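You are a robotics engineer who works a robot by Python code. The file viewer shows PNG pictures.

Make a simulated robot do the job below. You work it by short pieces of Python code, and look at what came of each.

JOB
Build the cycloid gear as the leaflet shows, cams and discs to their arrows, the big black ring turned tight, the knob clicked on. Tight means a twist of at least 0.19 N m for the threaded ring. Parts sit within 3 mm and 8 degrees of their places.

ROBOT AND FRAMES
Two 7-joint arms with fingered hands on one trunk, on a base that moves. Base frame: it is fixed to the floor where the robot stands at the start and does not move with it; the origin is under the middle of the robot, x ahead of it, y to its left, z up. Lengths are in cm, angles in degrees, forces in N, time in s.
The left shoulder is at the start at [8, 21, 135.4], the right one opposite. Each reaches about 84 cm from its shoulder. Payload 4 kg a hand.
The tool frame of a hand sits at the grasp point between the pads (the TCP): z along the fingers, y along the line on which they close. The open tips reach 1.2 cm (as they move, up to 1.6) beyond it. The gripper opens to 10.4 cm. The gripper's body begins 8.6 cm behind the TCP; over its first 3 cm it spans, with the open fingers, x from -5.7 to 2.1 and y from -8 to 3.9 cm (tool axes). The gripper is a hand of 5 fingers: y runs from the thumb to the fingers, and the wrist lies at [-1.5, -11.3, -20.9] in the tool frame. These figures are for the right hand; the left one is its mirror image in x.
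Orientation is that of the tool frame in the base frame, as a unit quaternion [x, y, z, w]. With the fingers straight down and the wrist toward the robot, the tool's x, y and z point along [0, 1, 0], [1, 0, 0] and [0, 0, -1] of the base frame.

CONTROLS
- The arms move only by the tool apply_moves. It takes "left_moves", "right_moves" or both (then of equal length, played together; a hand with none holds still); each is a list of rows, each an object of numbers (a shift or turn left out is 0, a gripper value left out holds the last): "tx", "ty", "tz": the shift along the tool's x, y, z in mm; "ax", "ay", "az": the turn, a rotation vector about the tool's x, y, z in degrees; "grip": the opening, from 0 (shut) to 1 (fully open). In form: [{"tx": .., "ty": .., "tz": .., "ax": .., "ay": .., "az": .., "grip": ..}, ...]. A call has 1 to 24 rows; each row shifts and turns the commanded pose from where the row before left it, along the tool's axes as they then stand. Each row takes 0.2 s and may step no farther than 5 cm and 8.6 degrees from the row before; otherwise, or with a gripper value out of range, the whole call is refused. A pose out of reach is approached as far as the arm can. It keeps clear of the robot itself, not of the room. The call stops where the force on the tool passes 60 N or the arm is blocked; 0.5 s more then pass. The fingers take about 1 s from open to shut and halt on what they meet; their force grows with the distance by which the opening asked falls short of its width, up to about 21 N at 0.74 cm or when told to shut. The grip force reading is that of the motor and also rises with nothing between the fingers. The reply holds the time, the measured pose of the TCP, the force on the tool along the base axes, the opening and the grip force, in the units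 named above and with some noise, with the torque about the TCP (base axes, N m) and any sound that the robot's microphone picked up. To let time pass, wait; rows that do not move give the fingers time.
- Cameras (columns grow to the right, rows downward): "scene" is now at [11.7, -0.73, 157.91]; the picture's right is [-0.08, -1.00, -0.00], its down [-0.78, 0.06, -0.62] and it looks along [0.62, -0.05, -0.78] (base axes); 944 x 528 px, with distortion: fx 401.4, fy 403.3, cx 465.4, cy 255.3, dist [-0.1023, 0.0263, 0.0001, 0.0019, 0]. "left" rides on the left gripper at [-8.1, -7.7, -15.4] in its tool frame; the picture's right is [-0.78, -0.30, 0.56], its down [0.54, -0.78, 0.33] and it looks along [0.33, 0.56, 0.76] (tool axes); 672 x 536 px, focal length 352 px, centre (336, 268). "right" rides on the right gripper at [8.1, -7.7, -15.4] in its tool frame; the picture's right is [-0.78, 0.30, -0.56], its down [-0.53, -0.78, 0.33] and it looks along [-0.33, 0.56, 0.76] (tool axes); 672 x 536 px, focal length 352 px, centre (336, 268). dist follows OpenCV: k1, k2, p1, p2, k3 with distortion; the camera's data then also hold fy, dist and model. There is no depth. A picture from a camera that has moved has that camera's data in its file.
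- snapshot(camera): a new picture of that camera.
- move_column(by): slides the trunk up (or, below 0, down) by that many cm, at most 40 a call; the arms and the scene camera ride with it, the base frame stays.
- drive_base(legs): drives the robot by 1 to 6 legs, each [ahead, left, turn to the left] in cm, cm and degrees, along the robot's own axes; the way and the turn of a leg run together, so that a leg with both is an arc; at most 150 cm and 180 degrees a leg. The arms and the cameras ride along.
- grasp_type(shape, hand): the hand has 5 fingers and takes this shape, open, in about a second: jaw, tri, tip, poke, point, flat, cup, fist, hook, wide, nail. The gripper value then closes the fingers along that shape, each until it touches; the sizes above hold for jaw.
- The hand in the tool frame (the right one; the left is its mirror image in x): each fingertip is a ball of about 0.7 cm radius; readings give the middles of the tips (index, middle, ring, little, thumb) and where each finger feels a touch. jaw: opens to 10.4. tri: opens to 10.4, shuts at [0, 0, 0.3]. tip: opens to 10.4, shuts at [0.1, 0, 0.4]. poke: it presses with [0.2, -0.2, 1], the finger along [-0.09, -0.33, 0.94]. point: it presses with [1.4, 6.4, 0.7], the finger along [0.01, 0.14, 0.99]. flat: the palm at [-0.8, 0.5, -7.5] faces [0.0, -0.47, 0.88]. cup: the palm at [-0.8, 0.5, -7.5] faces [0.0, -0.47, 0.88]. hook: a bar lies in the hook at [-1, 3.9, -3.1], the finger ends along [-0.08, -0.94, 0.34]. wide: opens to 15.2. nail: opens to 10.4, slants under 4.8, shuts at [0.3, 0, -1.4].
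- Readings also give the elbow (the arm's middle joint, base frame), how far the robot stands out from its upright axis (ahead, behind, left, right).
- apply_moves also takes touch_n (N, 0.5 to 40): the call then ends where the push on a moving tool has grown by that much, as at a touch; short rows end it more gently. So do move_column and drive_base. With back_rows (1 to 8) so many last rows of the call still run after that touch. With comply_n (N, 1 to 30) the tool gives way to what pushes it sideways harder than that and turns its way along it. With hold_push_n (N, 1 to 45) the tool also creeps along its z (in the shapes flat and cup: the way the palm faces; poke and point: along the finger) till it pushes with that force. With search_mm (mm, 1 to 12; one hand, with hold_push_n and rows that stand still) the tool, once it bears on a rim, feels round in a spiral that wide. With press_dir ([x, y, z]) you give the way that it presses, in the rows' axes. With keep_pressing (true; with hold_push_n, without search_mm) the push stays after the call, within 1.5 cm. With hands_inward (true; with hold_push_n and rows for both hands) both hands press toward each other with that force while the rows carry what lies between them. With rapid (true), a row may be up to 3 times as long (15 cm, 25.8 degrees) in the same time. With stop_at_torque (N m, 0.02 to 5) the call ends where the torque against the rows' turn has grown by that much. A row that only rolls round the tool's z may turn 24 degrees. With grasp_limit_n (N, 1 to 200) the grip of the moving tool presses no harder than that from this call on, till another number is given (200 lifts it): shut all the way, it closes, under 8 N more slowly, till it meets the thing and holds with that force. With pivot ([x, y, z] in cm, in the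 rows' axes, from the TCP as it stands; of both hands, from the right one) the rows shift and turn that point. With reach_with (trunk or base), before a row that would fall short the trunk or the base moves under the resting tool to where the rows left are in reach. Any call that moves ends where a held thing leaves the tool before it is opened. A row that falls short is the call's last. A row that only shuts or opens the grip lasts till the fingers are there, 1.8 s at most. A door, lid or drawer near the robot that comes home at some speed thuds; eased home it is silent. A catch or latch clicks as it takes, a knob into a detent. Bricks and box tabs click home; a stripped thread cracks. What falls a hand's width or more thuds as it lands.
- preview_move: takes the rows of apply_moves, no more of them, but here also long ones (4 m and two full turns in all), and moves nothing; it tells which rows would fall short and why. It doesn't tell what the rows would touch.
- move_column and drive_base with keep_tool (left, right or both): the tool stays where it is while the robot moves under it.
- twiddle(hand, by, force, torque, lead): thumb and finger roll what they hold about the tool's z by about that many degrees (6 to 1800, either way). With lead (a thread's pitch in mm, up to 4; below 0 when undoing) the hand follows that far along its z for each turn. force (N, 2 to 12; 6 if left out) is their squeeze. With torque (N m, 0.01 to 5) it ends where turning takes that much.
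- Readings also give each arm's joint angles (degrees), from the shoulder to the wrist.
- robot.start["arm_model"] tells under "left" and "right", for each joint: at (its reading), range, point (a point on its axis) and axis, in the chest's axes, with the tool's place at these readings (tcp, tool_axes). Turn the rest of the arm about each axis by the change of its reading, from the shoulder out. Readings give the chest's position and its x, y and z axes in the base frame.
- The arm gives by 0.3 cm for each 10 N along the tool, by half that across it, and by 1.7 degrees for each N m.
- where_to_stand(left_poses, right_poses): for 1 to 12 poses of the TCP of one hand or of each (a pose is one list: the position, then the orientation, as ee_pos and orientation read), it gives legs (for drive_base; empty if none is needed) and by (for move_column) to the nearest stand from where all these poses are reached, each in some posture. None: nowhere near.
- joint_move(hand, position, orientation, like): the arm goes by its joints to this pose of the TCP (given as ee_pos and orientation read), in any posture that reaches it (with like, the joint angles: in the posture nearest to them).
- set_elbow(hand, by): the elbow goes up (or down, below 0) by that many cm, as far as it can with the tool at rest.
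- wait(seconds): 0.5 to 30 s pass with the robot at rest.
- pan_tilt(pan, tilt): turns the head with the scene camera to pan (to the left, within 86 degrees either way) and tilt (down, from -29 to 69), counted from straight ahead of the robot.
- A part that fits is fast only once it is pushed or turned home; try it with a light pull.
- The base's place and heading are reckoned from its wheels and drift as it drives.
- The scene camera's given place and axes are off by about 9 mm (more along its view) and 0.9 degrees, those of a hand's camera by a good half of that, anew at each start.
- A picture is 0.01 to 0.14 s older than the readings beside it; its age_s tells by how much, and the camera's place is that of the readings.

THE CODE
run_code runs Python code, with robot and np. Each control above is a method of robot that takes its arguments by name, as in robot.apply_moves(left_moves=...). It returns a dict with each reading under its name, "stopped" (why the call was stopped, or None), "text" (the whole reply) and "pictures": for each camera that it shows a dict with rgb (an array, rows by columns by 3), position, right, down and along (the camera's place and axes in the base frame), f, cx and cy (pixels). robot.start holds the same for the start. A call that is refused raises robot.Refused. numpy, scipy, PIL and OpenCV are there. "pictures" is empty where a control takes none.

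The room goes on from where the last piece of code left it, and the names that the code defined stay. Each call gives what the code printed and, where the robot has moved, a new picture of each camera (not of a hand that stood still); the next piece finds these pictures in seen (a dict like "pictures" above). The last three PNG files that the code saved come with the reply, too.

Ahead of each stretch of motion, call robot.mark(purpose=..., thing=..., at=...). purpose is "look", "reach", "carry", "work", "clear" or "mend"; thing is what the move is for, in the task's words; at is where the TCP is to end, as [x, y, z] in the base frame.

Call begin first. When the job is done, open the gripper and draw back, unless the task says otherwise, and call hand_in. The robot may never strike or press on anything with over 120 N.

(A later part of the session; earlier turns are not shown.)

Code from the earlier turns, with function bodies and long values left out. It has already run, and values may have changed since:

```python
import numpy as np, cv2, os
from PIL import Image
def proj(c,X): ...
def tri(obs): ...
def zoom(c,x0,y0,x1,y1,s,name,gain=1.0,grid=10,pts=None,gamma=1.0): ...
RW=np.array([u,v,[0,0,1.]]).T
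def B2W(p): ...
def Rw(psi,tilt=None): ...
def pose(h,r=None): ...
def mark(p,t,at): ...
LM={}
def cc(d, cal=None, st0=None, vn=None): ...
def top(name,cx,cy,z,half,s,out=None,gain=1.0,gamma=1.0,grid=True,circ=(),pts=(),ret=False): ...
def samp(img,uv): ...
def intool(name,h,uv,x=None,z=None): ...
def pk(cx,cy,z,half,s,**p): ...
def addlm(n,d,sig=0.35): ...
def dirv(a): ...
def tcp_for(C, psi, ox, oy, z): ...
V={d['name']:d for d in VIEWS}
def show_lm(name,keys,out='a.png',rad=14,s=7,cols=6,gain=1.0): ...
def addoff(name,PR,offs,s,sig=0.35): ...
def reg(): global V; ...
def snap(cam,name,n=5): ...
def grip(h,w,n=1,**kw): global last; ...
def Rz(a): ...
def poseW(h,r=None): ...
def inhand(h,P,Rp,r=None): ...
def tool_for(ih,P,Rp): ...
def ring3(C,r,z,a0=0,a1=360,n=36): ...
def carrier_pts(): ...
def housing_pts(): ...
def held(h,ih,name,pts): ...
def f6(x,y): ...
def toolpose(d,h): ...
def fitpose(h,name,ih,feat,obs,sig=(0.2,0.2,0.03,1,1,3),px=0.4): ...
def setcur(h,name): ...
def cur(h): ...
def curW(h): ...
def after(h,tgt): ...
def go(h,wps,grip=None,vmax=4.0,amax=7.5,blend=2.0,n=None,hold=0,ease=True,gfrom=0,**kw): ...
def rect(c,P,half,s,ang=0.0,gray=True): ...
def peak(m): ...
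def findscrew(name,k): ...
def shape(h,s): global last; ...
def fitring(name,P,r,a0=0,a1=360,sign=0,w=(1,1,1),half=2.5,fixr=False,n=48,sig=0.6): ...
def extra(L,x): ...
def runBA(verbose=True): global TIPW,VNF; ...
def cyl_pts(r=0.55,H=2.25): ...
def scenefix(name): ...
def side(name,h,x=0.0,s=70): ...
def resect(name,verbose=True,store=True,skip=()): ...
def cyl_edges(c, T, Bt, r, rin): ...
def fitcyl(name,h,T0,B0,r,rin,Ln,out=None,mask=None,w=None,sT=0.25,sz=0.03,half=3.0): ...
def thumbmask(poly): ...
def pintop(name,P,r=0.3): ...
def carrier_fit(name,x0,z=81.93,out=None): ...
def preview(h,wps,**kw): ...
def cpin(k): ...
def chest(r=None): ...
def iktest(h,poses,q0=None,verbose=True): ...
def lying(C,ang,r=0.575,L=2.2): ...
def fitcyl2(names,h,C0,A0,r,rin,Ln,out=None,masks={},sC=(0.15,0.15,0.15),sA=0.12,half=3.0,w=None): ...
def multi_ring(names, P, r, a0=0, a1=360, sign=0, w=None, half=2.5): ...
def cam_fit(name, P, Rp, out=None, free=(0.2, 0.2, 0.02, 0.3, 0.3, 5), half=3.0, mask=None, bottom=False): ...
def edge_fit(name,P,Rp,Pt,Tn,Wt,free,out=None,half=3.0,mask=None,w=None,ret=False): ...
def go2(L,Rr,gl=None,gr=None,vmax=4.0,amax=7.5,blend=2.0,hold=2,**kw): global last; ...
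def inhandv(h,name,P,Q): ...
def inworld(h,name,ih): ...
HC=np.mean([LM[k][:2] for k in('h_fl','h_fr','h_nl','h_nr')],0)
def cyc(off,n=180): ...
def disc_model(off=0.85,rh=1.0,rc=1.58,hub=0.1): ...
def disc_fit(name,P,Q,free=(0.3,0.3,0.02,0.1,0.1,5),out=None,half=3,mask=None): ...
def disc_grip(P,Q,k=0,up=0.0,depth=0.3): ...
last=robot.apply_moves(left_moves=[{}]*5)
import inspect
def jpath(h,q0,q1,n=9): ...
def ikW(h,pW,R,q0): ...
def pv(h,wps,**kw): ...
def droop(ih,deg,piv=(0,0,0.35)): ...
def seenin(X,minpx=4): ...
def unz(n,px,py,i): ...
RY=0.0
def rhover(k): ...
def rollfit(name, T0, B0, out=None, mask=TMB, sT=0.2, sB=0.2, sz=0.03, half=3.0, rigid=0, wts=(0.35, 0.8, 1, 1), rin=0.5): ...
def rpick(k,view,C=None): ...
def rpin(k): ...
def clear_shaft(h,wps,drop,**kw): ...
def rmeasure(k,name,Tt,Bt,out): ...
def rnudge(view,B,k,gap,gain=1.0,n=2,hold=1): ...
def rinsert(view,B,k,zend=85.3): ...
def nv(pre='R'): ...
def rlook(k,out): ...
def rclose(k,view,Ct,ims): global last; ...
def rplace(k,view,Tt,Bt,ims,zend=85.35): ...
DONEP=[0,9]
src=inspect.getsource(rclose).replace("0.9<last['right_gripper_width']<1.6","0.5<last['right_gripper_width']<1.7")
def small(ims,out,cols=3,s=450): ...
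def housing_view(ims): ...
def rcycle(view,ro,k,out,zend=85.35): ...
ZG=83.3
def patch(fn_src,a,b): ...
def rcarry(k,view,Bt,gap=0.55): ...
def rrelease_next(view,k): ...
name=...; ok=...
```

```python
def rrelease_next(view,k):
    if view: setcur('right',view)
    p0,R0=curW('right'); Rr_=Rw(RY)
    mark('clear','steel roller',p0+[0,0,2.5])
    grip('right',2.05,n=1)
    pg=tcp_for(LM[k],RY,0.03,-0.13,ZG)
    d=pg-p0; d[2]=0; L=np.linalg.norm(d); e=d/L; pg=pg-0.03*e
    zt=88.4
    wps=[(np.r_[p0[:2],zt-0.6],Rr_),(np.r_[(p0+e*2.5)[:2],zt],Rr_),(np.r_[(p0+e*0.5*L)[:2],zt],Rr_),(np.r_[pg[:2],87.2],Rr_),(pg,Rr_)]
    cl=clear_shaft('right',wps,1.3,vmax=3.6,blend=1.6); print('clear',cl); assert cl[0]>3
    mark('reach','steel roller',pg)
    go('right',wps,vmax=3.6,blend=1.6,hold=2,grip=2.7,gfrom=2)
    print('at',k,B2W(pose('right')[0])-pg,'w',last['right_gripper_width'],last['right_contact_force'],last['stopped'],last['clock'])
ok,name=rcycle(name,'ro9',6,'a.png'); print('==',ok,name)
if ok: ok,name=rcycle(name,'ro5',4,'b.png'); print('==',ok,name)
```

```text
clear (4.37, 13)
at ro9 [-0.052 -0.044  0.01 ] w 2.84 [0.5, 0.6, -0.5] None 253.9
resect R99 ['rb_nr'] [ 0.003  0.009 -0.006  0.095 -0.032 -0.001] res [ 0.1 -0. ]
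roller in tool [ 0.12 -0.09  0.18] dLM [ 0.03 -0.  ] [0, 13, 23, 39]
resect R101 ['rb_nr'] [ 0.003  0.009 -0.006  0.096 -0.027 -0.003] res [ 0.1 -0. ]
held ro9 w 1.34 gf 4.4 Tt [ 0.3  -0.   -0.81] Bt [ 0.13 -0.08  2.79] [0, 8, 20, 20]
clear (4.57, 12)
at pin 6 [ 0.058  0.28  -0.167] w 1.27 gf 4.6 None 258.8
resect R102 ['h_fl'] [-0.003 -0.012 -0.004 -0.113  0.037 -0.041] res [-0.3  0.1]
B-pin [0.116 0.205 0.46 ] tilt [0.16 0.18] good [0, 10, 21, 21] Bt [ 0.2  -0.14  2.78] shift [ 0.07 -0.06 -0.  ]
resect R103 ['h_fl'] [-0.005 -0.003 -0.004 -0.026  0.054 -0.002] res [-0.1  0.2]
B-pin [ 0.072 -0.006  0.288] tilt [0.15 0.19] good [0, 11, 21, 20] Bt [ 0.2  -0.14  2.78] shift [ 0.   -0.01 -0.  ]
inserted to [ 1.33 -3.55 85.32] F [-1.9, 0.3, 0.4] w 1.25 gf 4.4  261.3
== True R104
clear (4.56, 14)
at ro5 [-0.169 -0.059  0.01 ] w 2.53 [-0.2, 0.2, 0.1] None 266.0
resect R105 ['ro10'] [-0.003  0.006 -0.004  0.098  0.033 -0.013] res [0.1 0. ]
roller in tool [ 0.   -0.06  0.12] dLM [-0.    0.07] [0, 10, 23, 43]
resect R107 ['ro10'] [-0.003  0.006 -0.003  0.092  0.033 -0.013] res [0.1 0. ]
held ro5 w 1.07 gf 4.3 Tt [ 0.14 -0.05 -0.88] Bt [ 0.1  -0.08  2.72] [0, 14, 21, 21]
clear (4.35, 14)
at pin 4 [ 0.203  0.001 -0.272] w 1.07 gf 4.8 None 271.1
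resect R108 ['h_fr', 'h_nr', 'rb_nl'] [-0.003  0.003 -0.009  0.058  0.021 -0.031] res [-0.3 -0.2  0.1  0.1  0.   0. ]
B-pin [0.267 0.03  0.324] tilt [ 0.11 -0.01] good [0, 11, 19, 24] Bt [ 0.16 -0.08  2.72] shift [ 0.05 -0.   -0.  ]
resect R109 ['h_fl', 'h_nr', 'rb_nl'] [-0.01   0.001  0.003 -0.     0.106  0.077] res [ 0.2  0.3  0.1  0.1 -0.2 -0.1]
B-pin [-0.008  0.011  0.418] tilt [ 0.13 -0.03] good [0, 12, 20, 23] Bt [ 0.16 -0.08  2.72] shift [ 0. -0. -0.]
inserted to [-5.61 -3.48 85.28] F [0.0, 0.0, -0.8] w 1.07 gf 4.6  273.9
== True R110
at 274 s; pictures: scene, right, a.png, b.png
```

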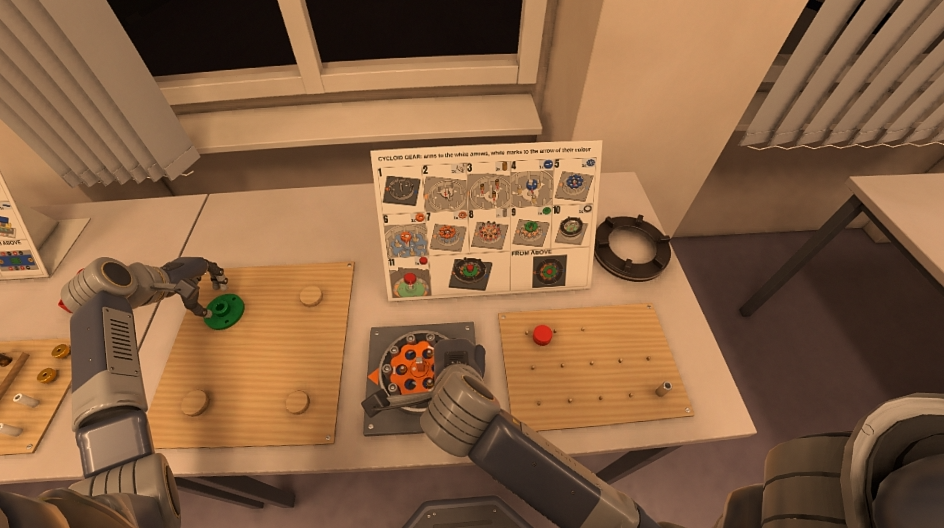

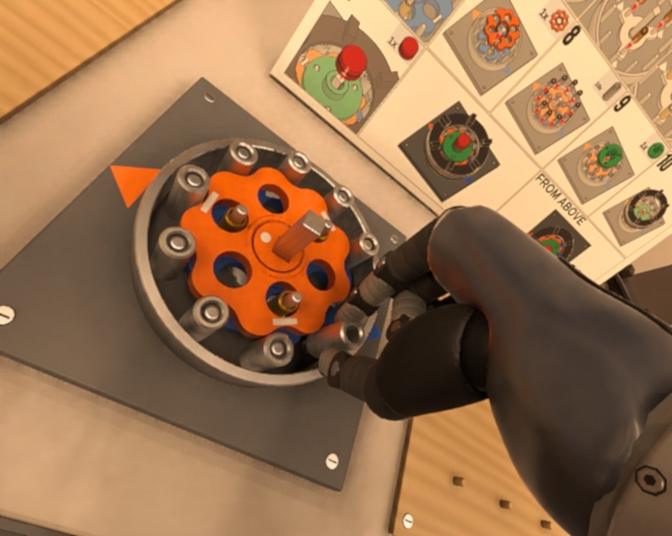

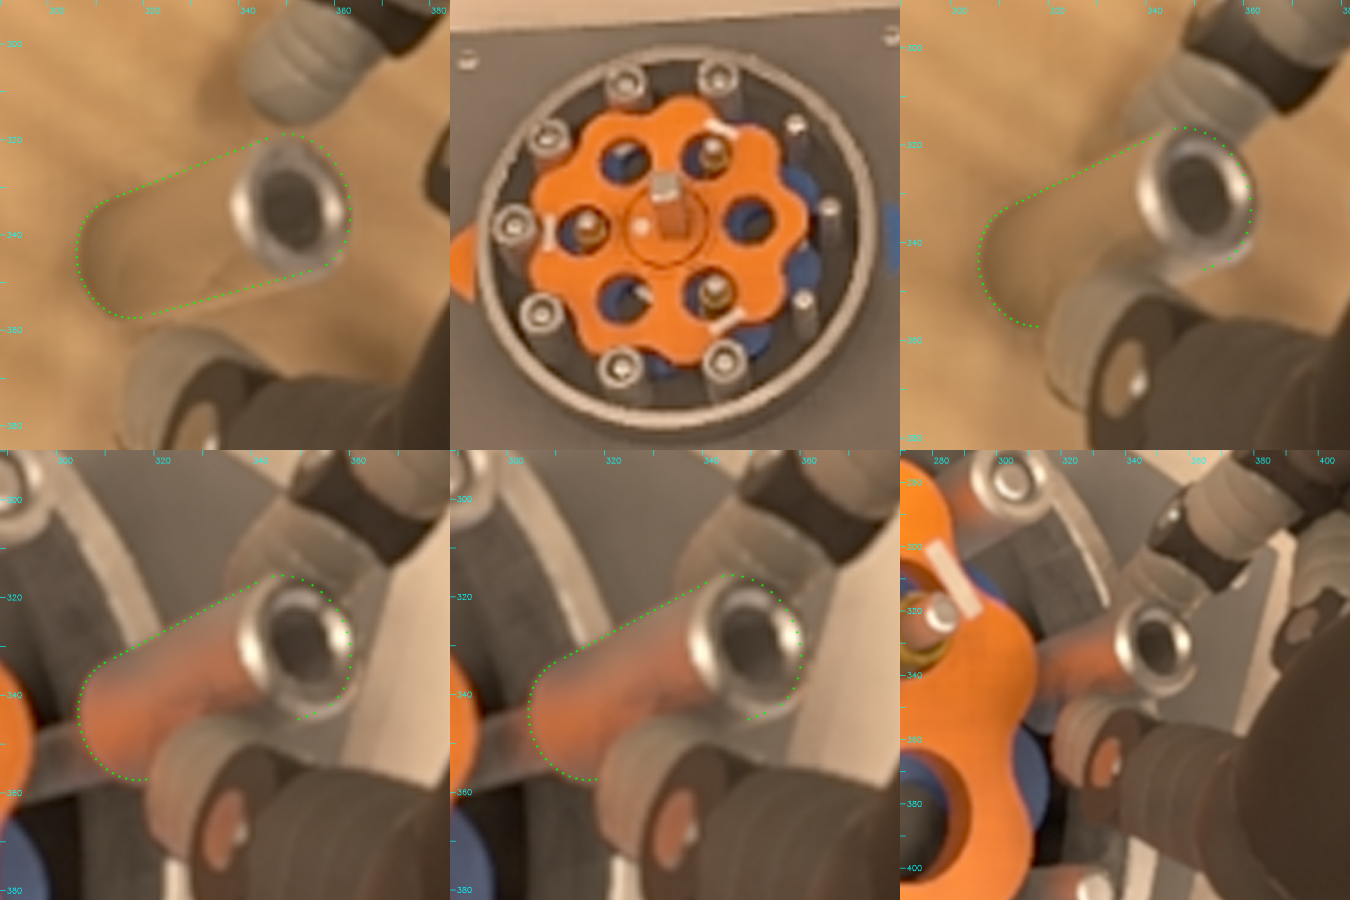

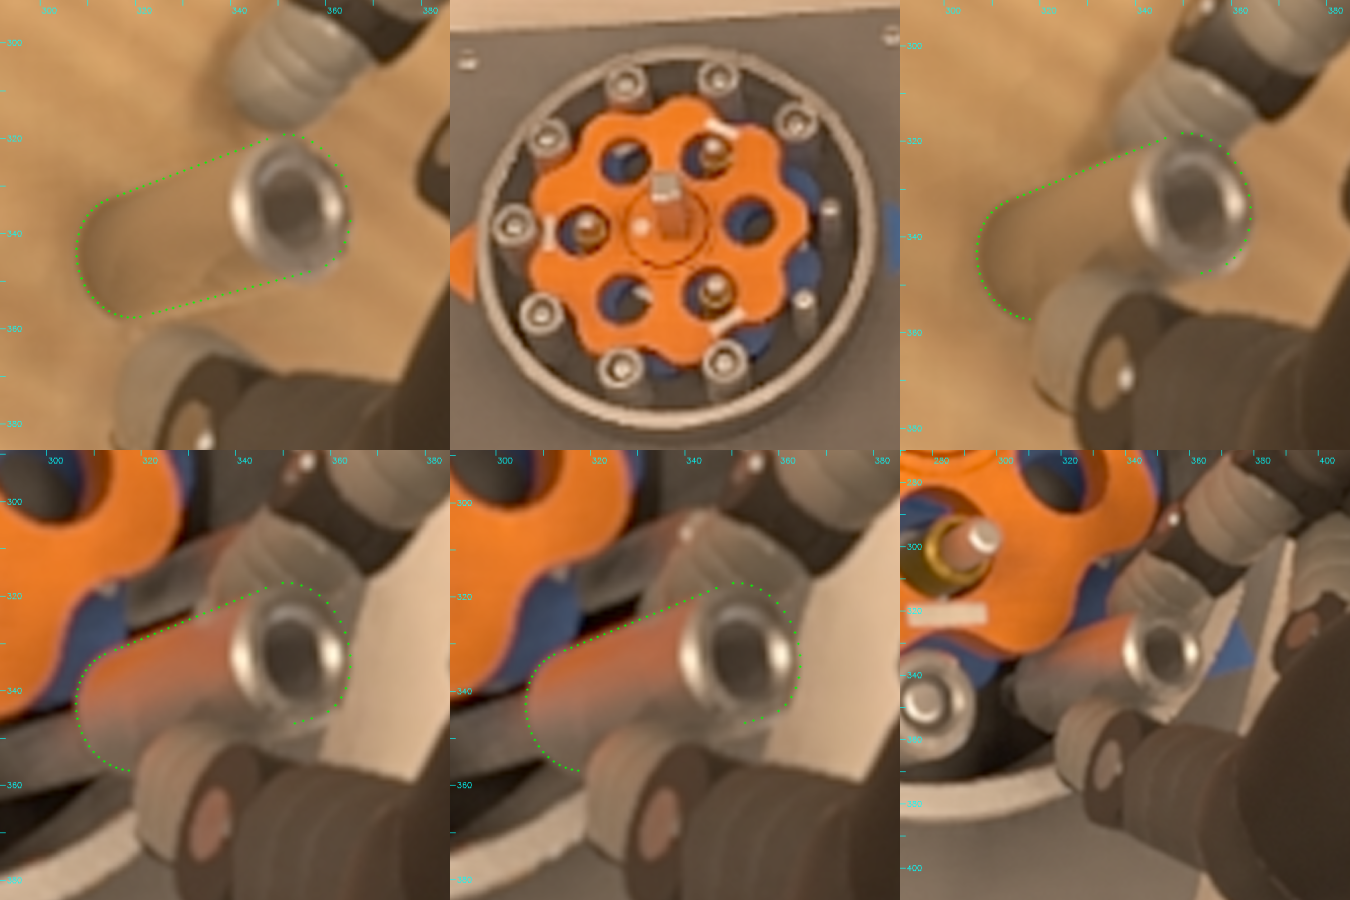

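```python
ok,name=rcycle(name,'ro10',5,'a.png',zend=85.4); print('==',ok,name); LASTR=name
```

```text
clear (4.49, 14)
at ro10 [ 0.011 -0.018 -0.02 ] w 2.46 [0.2, 0.4, 0.5] None 278.5
resect R111 ['rb_fr', 'rb_nr'] [-0.005  0.008  0.003  0.062  0.015  0.04 ] res [ 0.2  0.5  0.  -0.1]
roller in tool [ 0.08 -0.37  0.16] dLM [0.01 0.01] [0, 10, 23, 34]
resect R113 ['rb_fr', 'rb_nr'] [ 0.002 -0.001 -0.002 -0.008 -0.002 -0.032] res [-0.  -0.3 -0.   0.1]
held ro10 w 1.68 gf 4.1 Tt [ 0.2   0.01 -0.8 ] Bt [ 0.01 -0.13  2.79] [0, 7, 21, 21]
clear (4.39, 13)
at pin 5 [-0.153  0.153 -0.072] w 1.76 gf 4.1 None 283.6
resect R114 ['h_fl', 'h_fr', 'h_nr'] [ 0.003 -0.003 -0.009  0.003 -0.002  0.013] res [-0.2  0.1 -0.2  0.   0.1 -0. ]
B-pin [0.079 0.173 0.616] tilt [0.17 0.05] good [0, 11, 21, 20] Bt [ 0.13 -0.11  2.8 ] shift [0.12 0.02 0.  ]
resect R115 ['h_fl', 'h_fr', 'h_nr'] [-0.007  0.009 -0.01   0.087  0.06   0.126] res [ 0.1  0.4 -0.3 -0.   0.1 -0. ]
B-pin [-0.018  0.081  0.248] tilt [0.16 0.03] good [0, 12, 20, 21] Bt [ 0.14 -0.09  2.8 ] shift [0.01 0.02 0.  ]
inserted to [-2.29 -4.32 85.52] F [0.2, -0.9, 0.6] w 1.77 gf 4.8  286.1
== True R116
at 286 s; pictures: scene, right, a.png
```

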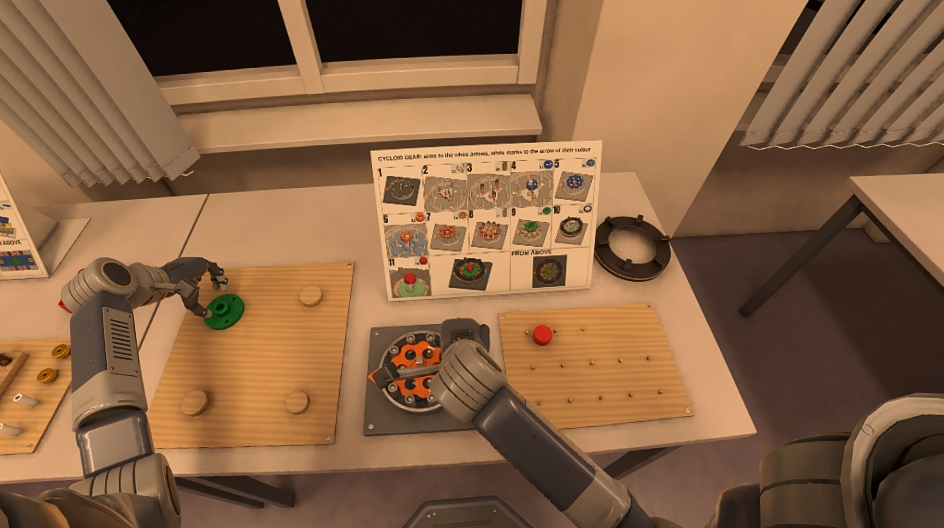

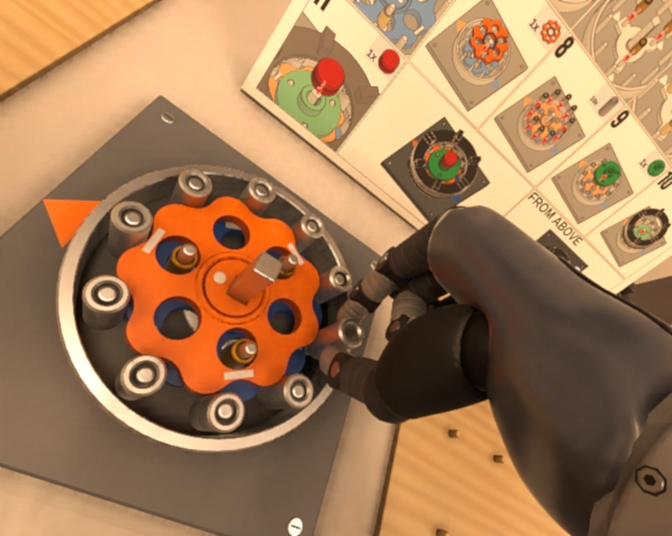

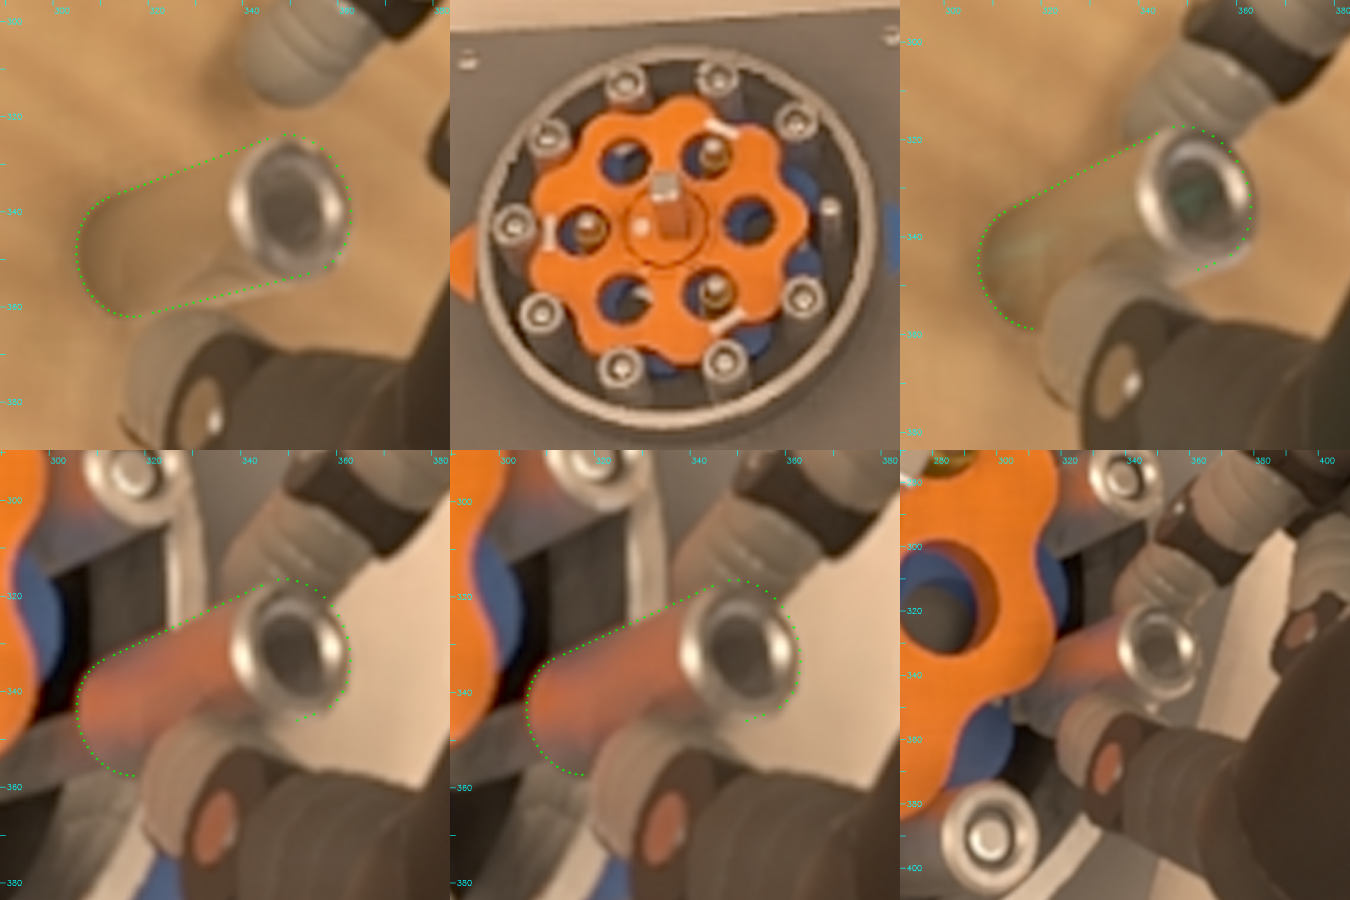

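```python
RG=np.array([22,-46,81.5]); L=seenin(RG); print([l for l in L if l[0][0]!='S'])
snap('scene','S116')
ims=[]
for n in ['S116','R1','R13','R18','R105','R111']:
    c=cc(n); uv=proj(c,RG)[0]; hw=11*c['f']/((RG-c['position'])@c['along'])
    ims.append(zoom(V[n],uv[0]-hw,uv[1]-hw,uv[0]+hw,uv[1]+hw,600/(2*hw),None,gamma=0.45))
small(ims,'a.png',3,600)
```

```text
[('R1', 6.0, 51, -33, (341, 282)), ('R3', 6.7, 45, -33, (371, 266)), ('R10', 10.5, 35, -24, (468, 333)), ('R11', 11.7, 29, -23, (504, 320)), ('R12', 11.7, 29, -23, (504, 320)), ('R13', 10.9, 27, -33, (444, 160)), ('R14', 10.9, 27, -33, (444, 161)), ('R15', 6.1, 18, -63, (534, 166)), ('R16', 6.3, 17, -63, (541, 162)), ('R17', 6.0, 19, -63, (524, 171)), ('R18', 9.6, 23, -26, (478, 148)), ('R21', 7.4, 20, -58, (638, 509)), ('L31', 5.9, 20, -59, (175, 155)), ('L32', 5.9, 20, -59, (168, 157)), ('L33', 6.2, 17, -59, (152, 146)), ('L34', 5.8, 21, -59, (175, 165)), ('L44', 4.9, 11, -72, (27, 249)), ('L45', 5.1, 10, -72, (10, 243)), ('L46', 5.1, 10, -72, (10, 244)), ('R59', 8.0, 22, -48, (550, 276)), ('R60', 8.3, 20, -49, (569, 272)), ('R61', 6.5, 18, -63, (632, 369)), ('R62', 6.5, 17, -62, (633, 366)), ('R63', 6.7, 15, -63, (655, 366)), ('R64', 7.6, 18, -43, (563, 232)), ('R65', 7.6, 18, -43, (563, 233)), ('R66', 6.7, 18, -65, (631, 387)), ('R67', 6.7, 18, -65, (631, 386)), ('R68', 7.0, 16, -65, (650, 386)), ('R69', 8.7, 22, -44, (543, 247)), ('R71', 8.7, 22, -44, (542, 246)), ('R72', 6.3, 17, -60, (621, 345)), ('R73', 6.3, 17, -60, (623, 345)), ('R74', 6.5, 16, -60, (640, 343)), ('R75', 7.9, 20, -39, (540, 210)), ('R77', 7.9, 20, -38, (539, 207)), ('R78', 7.0, 19, -65, (619, 389)), ('R79', 7.0, 19, -65, (623, 392)), ('R80', 7.3, 17, -65, (645, 393)), ('R81', 9.0, 24, -39, (511, 222)), ('R83', 9.0, 24, -38, (509,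 221)), ('R84', 6.2, 18, -57, (610, 323)), ('R85', 6.3, 18, -57, (612, 325)), ('R86', 6.5, 16, -57, (632, 322)), ('R87', 8.2, 21, -33, (511, 181)), ('R89', 8.3, 21, -33, (512, 182)), ('R90', 7.2, 20, -64, (609, 383)), ('R91', 7.2, 20, -64, (610, 382)), ('R92', 7.5, 18, -64, (631, 380)), ('R93', 9.5, 25, -32, (484, 187)), ('R95', 9.5, 25, -32, (482, 189)), ('R96', 6.4, 18, -55, (602, 314)), ('R97', 6.4, 18, -55, (604, 313)), ('R98', 6.6, 17, -55, (619, 309)), ('R99', 8.6, 22, -27, (482, 152)), ('R101', 8.6, 22, -27, (482, 152)), ('R102', 7.2, 21, -61, (598, 359)), ('R103', 7.2, 20, -61, (598, 358)), ('R104', 7.4, 18, -61, (616, 355)), ('R105', 10.0, 26, -24, (446, 156)), ('R107', 10.0, 26, -24, (446, 156)), ('R108', 6.7, 19, -56, (592, 317)), ('R109', 6.6, 19, -55, (592, 315)), ('R110', 6.9, 17, -55, (611, 311)), ('R111', 9.1, 23, -20, (452, 122)), ('R113', 9.1, 23, -20, (452, 121)), ('R114', 6.9, 20, -58, (590, 334)), ('R115', 7.0, 20, -57, (592, 333)), ('R116', 7.2, 18, -58, (611, 330))]
at 286 s; pictures: a.png
```

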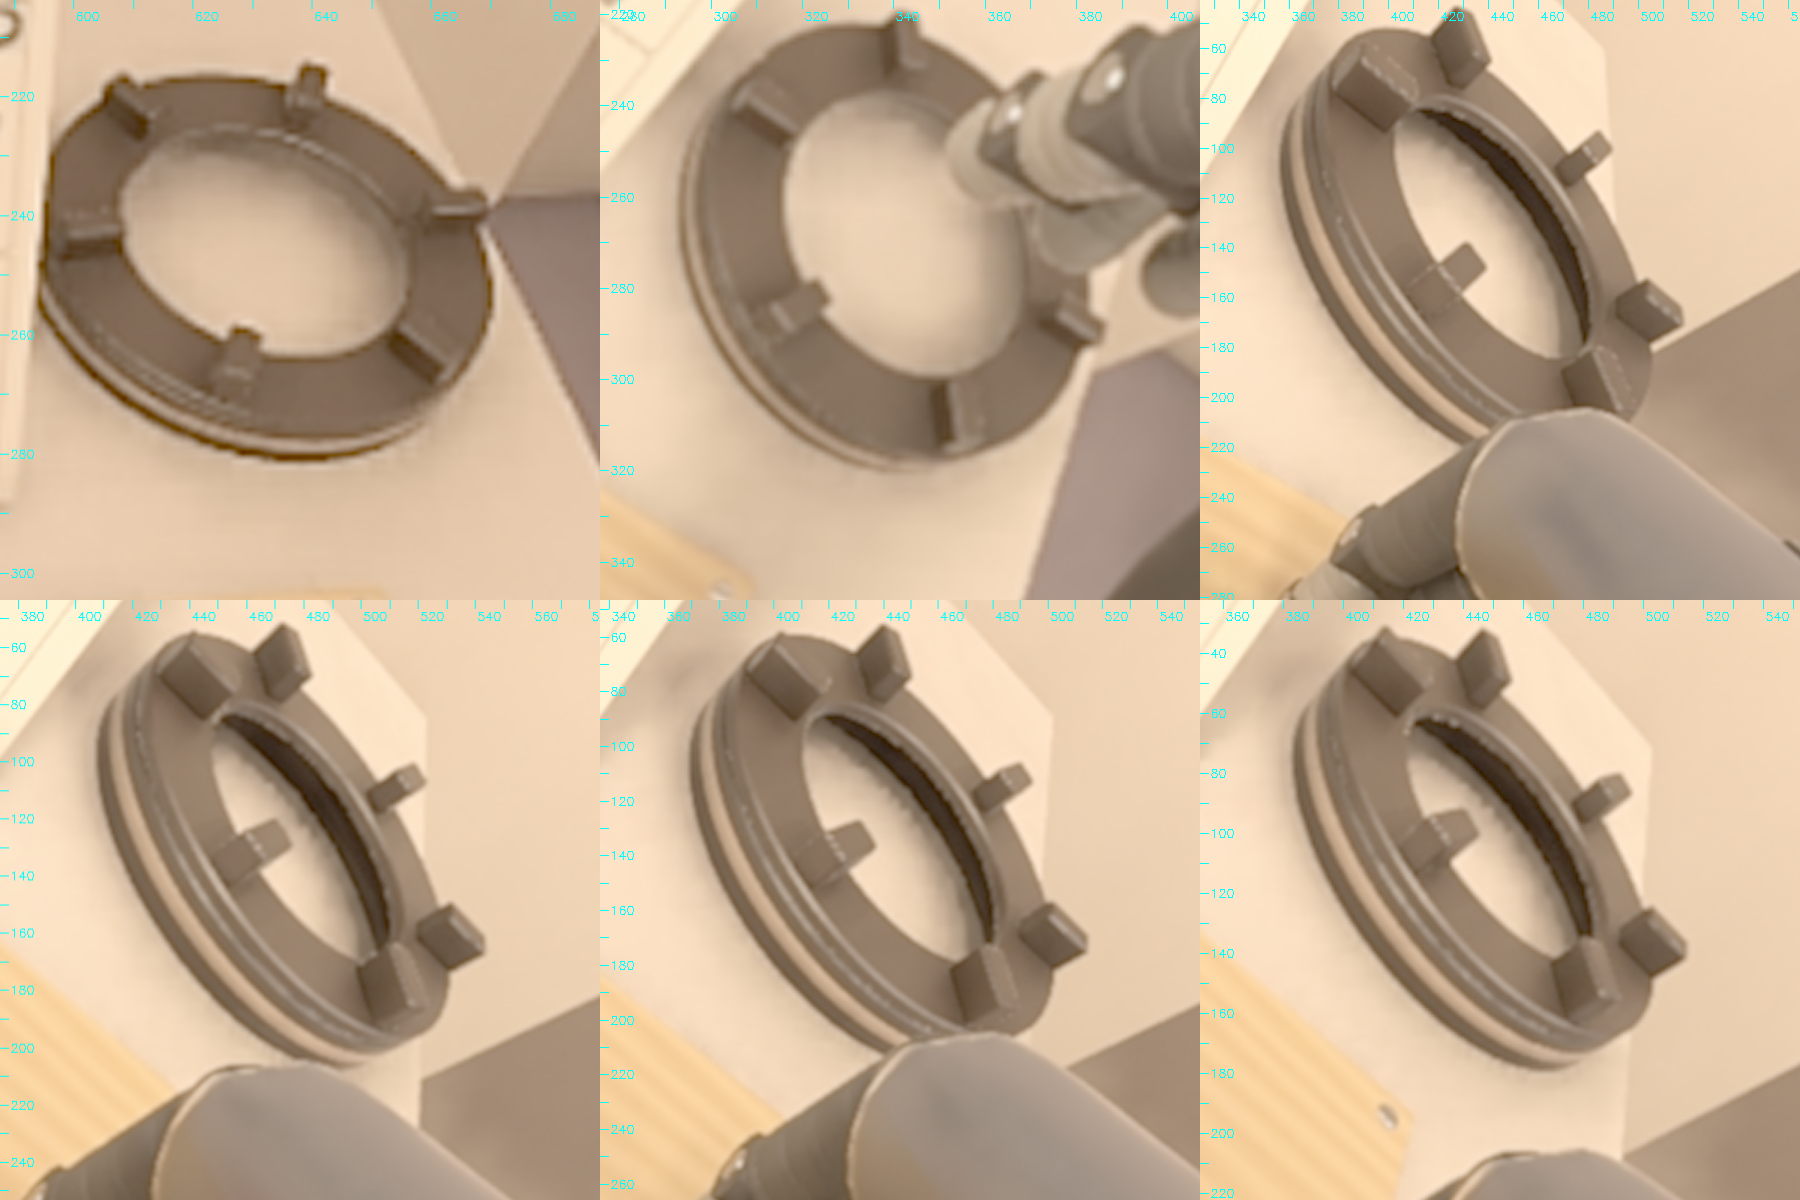

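```python
zoom(V['R111'],370,20,530,190,7,'a.png',gamma=0.5)
zoom(V['R13'],340,35,520,220,6,'b.png',gamma=0.5)
ims=[zoom(V['R59'],225,0,385,130,5,None,gamma=0.7),zoom(V['R59'],505,80,640,190,6,None,gamma=0.7),zoom(V['R59'],385,130,505,230,6,None,gamma=0.7),zoom(V['L48'],450,0,600,125,6,None,gamma=0.7)]
small(ims,'c.png',2,750)
```

```text
at 286 s; pictures: a.png, b.png, c.png
```

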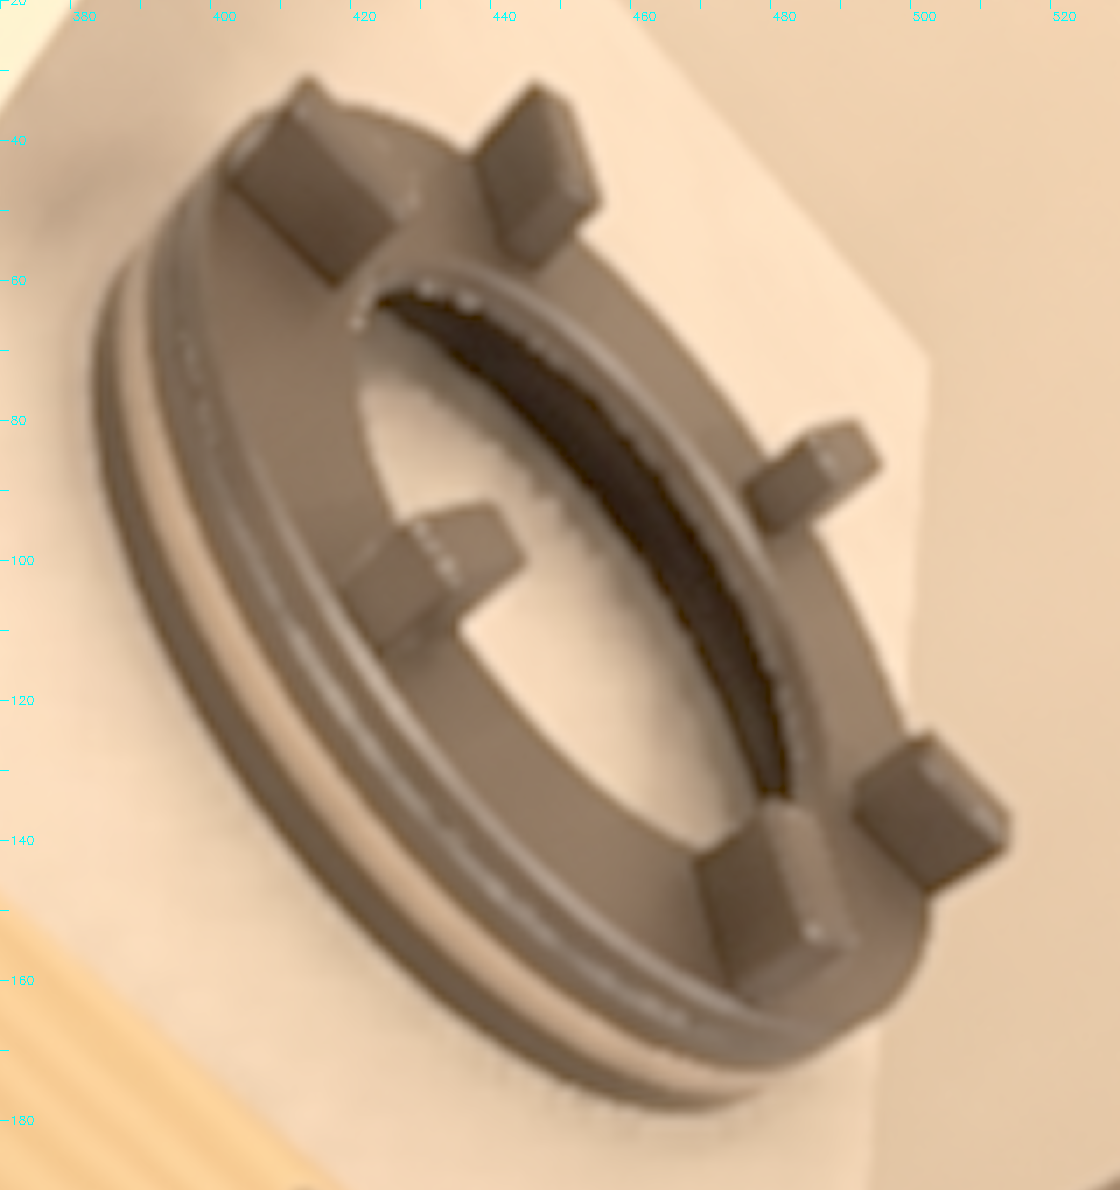

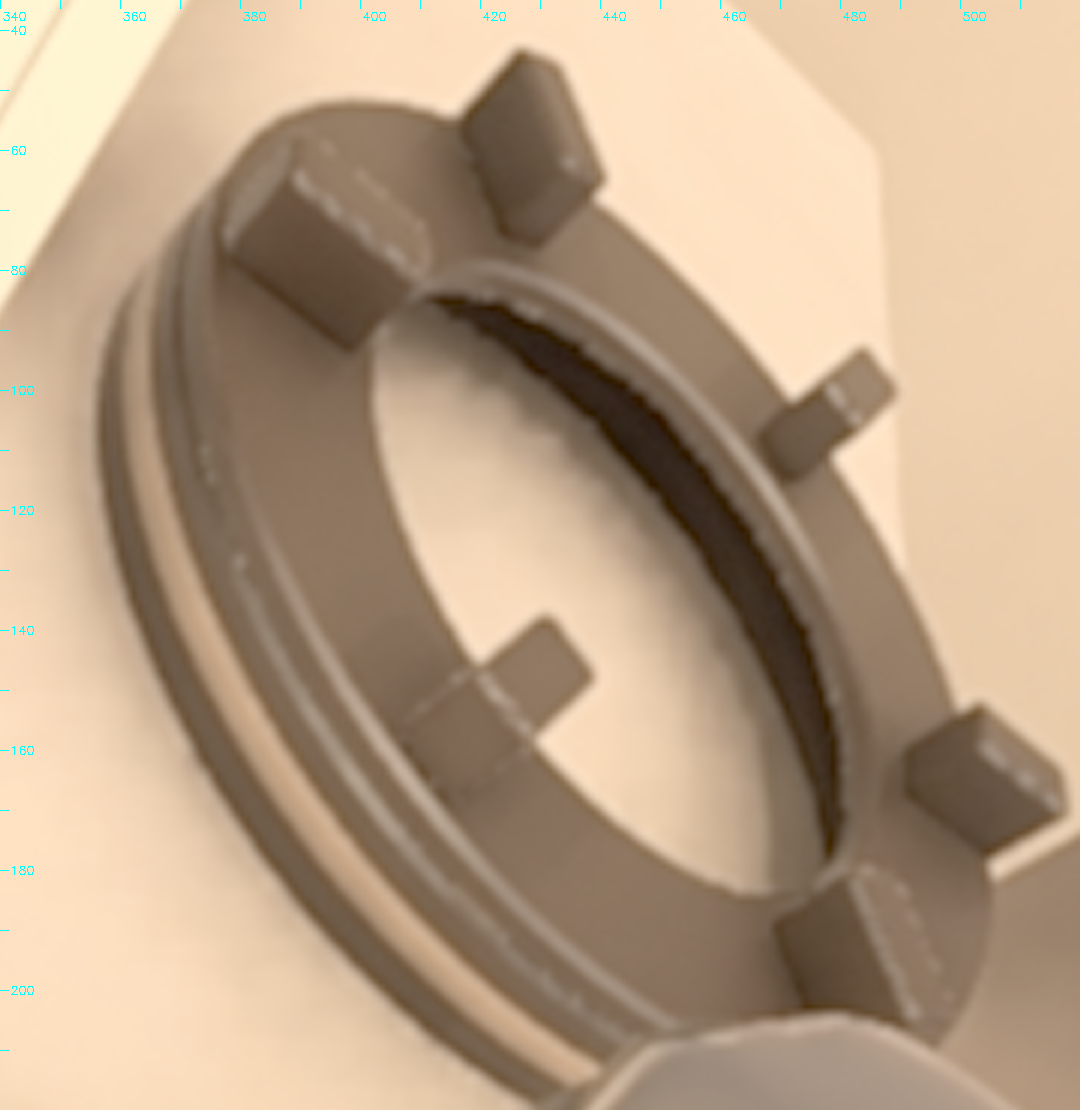

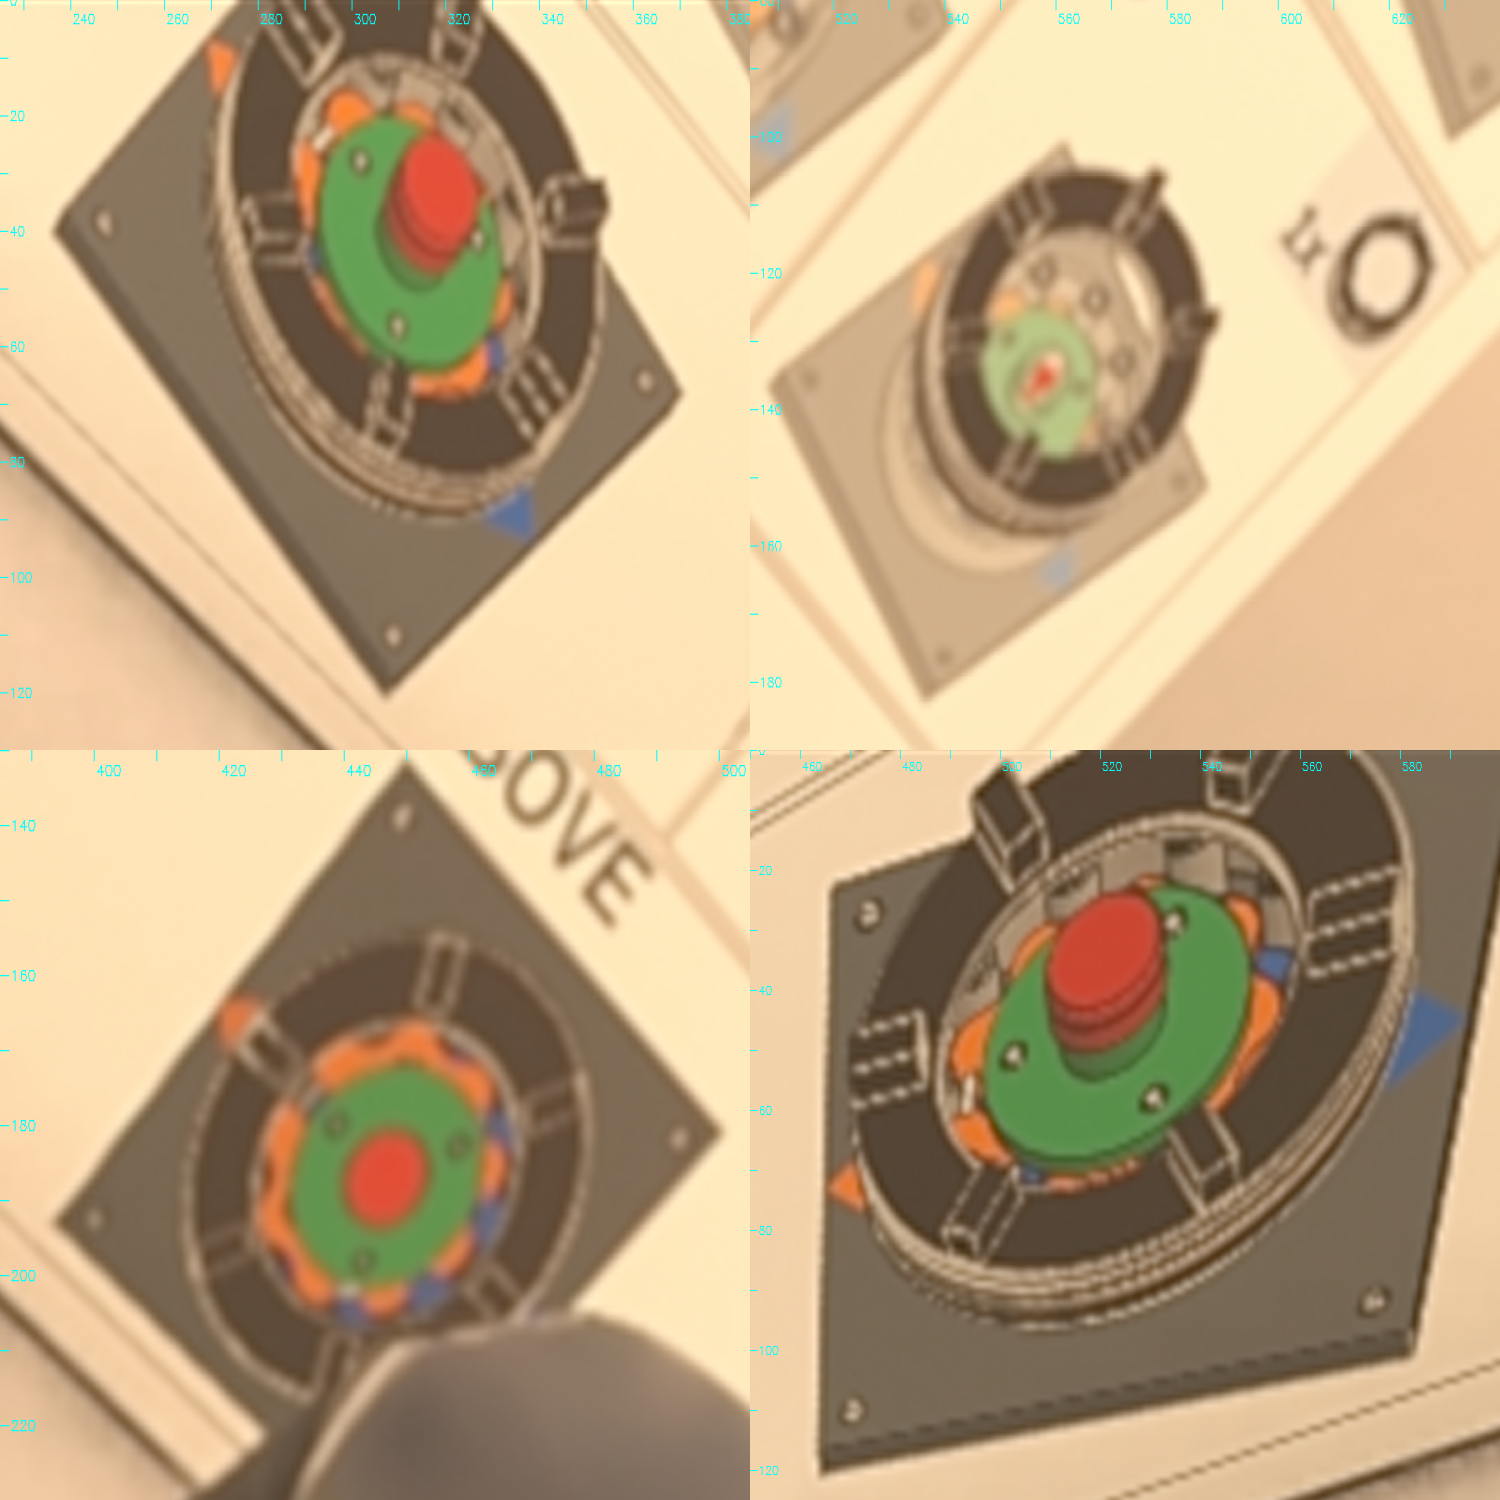

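```python
def zp(x0,y0,s,p): return np.array([x0+p[0]/s,y0+p[1]/s])
def gp(n,i,p):
    c=cc(n); uv=proj(c,RG)[0]; hw=11*c['f']/((RG-c['position'])@c['along']); s=600/(2*hw)
    return np.array([uv[0]-hw+(p[0]-600*(i%3))/s,uv[1]-hw+(p[1]-600*(i//3))/s])
lug={'A':[(352,148),(362,205),(90,228),(765,110)],'B':[(570,140),(567,110),(130,97),(905,35)],'C':[(845,450),(863,388),(313,80),None],
     'D':[(968,790),(1020,755),(460,198),(1083,315)],'E':[(812,872),(900,940),(420,350),(958,408)],'F':[(475,542),(537,675),(242,345),(808,300)]}
LG={}
for k,o in lug.items():
    ob=[(cc('R111'),zp(370,20,7,o[0])),(cc('R13'),zp(340,35,6,o[1])),(cc('S116'),gp('S116',0,o[2]))]
    if o[3]: ob.append((cc('R1'),gp('R1',1,o[3])))
    X,res=tri(ob); LG[k]=X; print(k,X.round(2),[r.tolist() for r in res])
RC=np.mean(list(LG.values()),0); print(RC)
for k,X in LG.items(): d=X-RC; print(k,np.linalg.norm(d[:2]).round(2),np.degrees(np.arctan2(d[1],d[0])).round(1))
ims=[top(n,RC[0],RC[1],z,10,35,None,gamma=0.45) for n in ('S116','R1','R111') for z in (RC[2],82.8)]
small(ims,'a.png',2,600)
```

```text
A [ 23.56 -37.65  84.19] [[-0.5, -2.2], [-2.0, 1.4], [0.4, 0.5], [1.4, -0.2]]
B [ 30.11 -41.11  84.14] [[-0.5, -1.5], [-1.7, 0.7], [0.6, -0.2], [0.5, 0.3]]
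C [ 30.78 -48.56  83.94] [[0.8, -0.2], [-0.5, 0.6], [-0.2, -0.0]]
D [ 24.53 -52.16  84.01] [[0.4, -0.5], [-0.2, 1.1], [-0.5, -0.1], [0.3, 0.2]]
E [ 17.65 -48.24  84.32] [[-1.1, -1.7], [-1.1, 1.6], [0.8, -0.9], [-0.4, 0.7]]
F [ 18.29 -41.8   83.87] [[0.3, -0.1], [-0.1, 0.4], [0.0, 0.2], [0.1, -0.4]]
[ 24.152 -44.918  84.079]
A 7.29 94.7
B 7.07 32.6
C 7.56 -28.8
D 7.25 -87.0
E 7.3 -153.0
F 6.64 152.0
at 286 s; pictures: a.png
```

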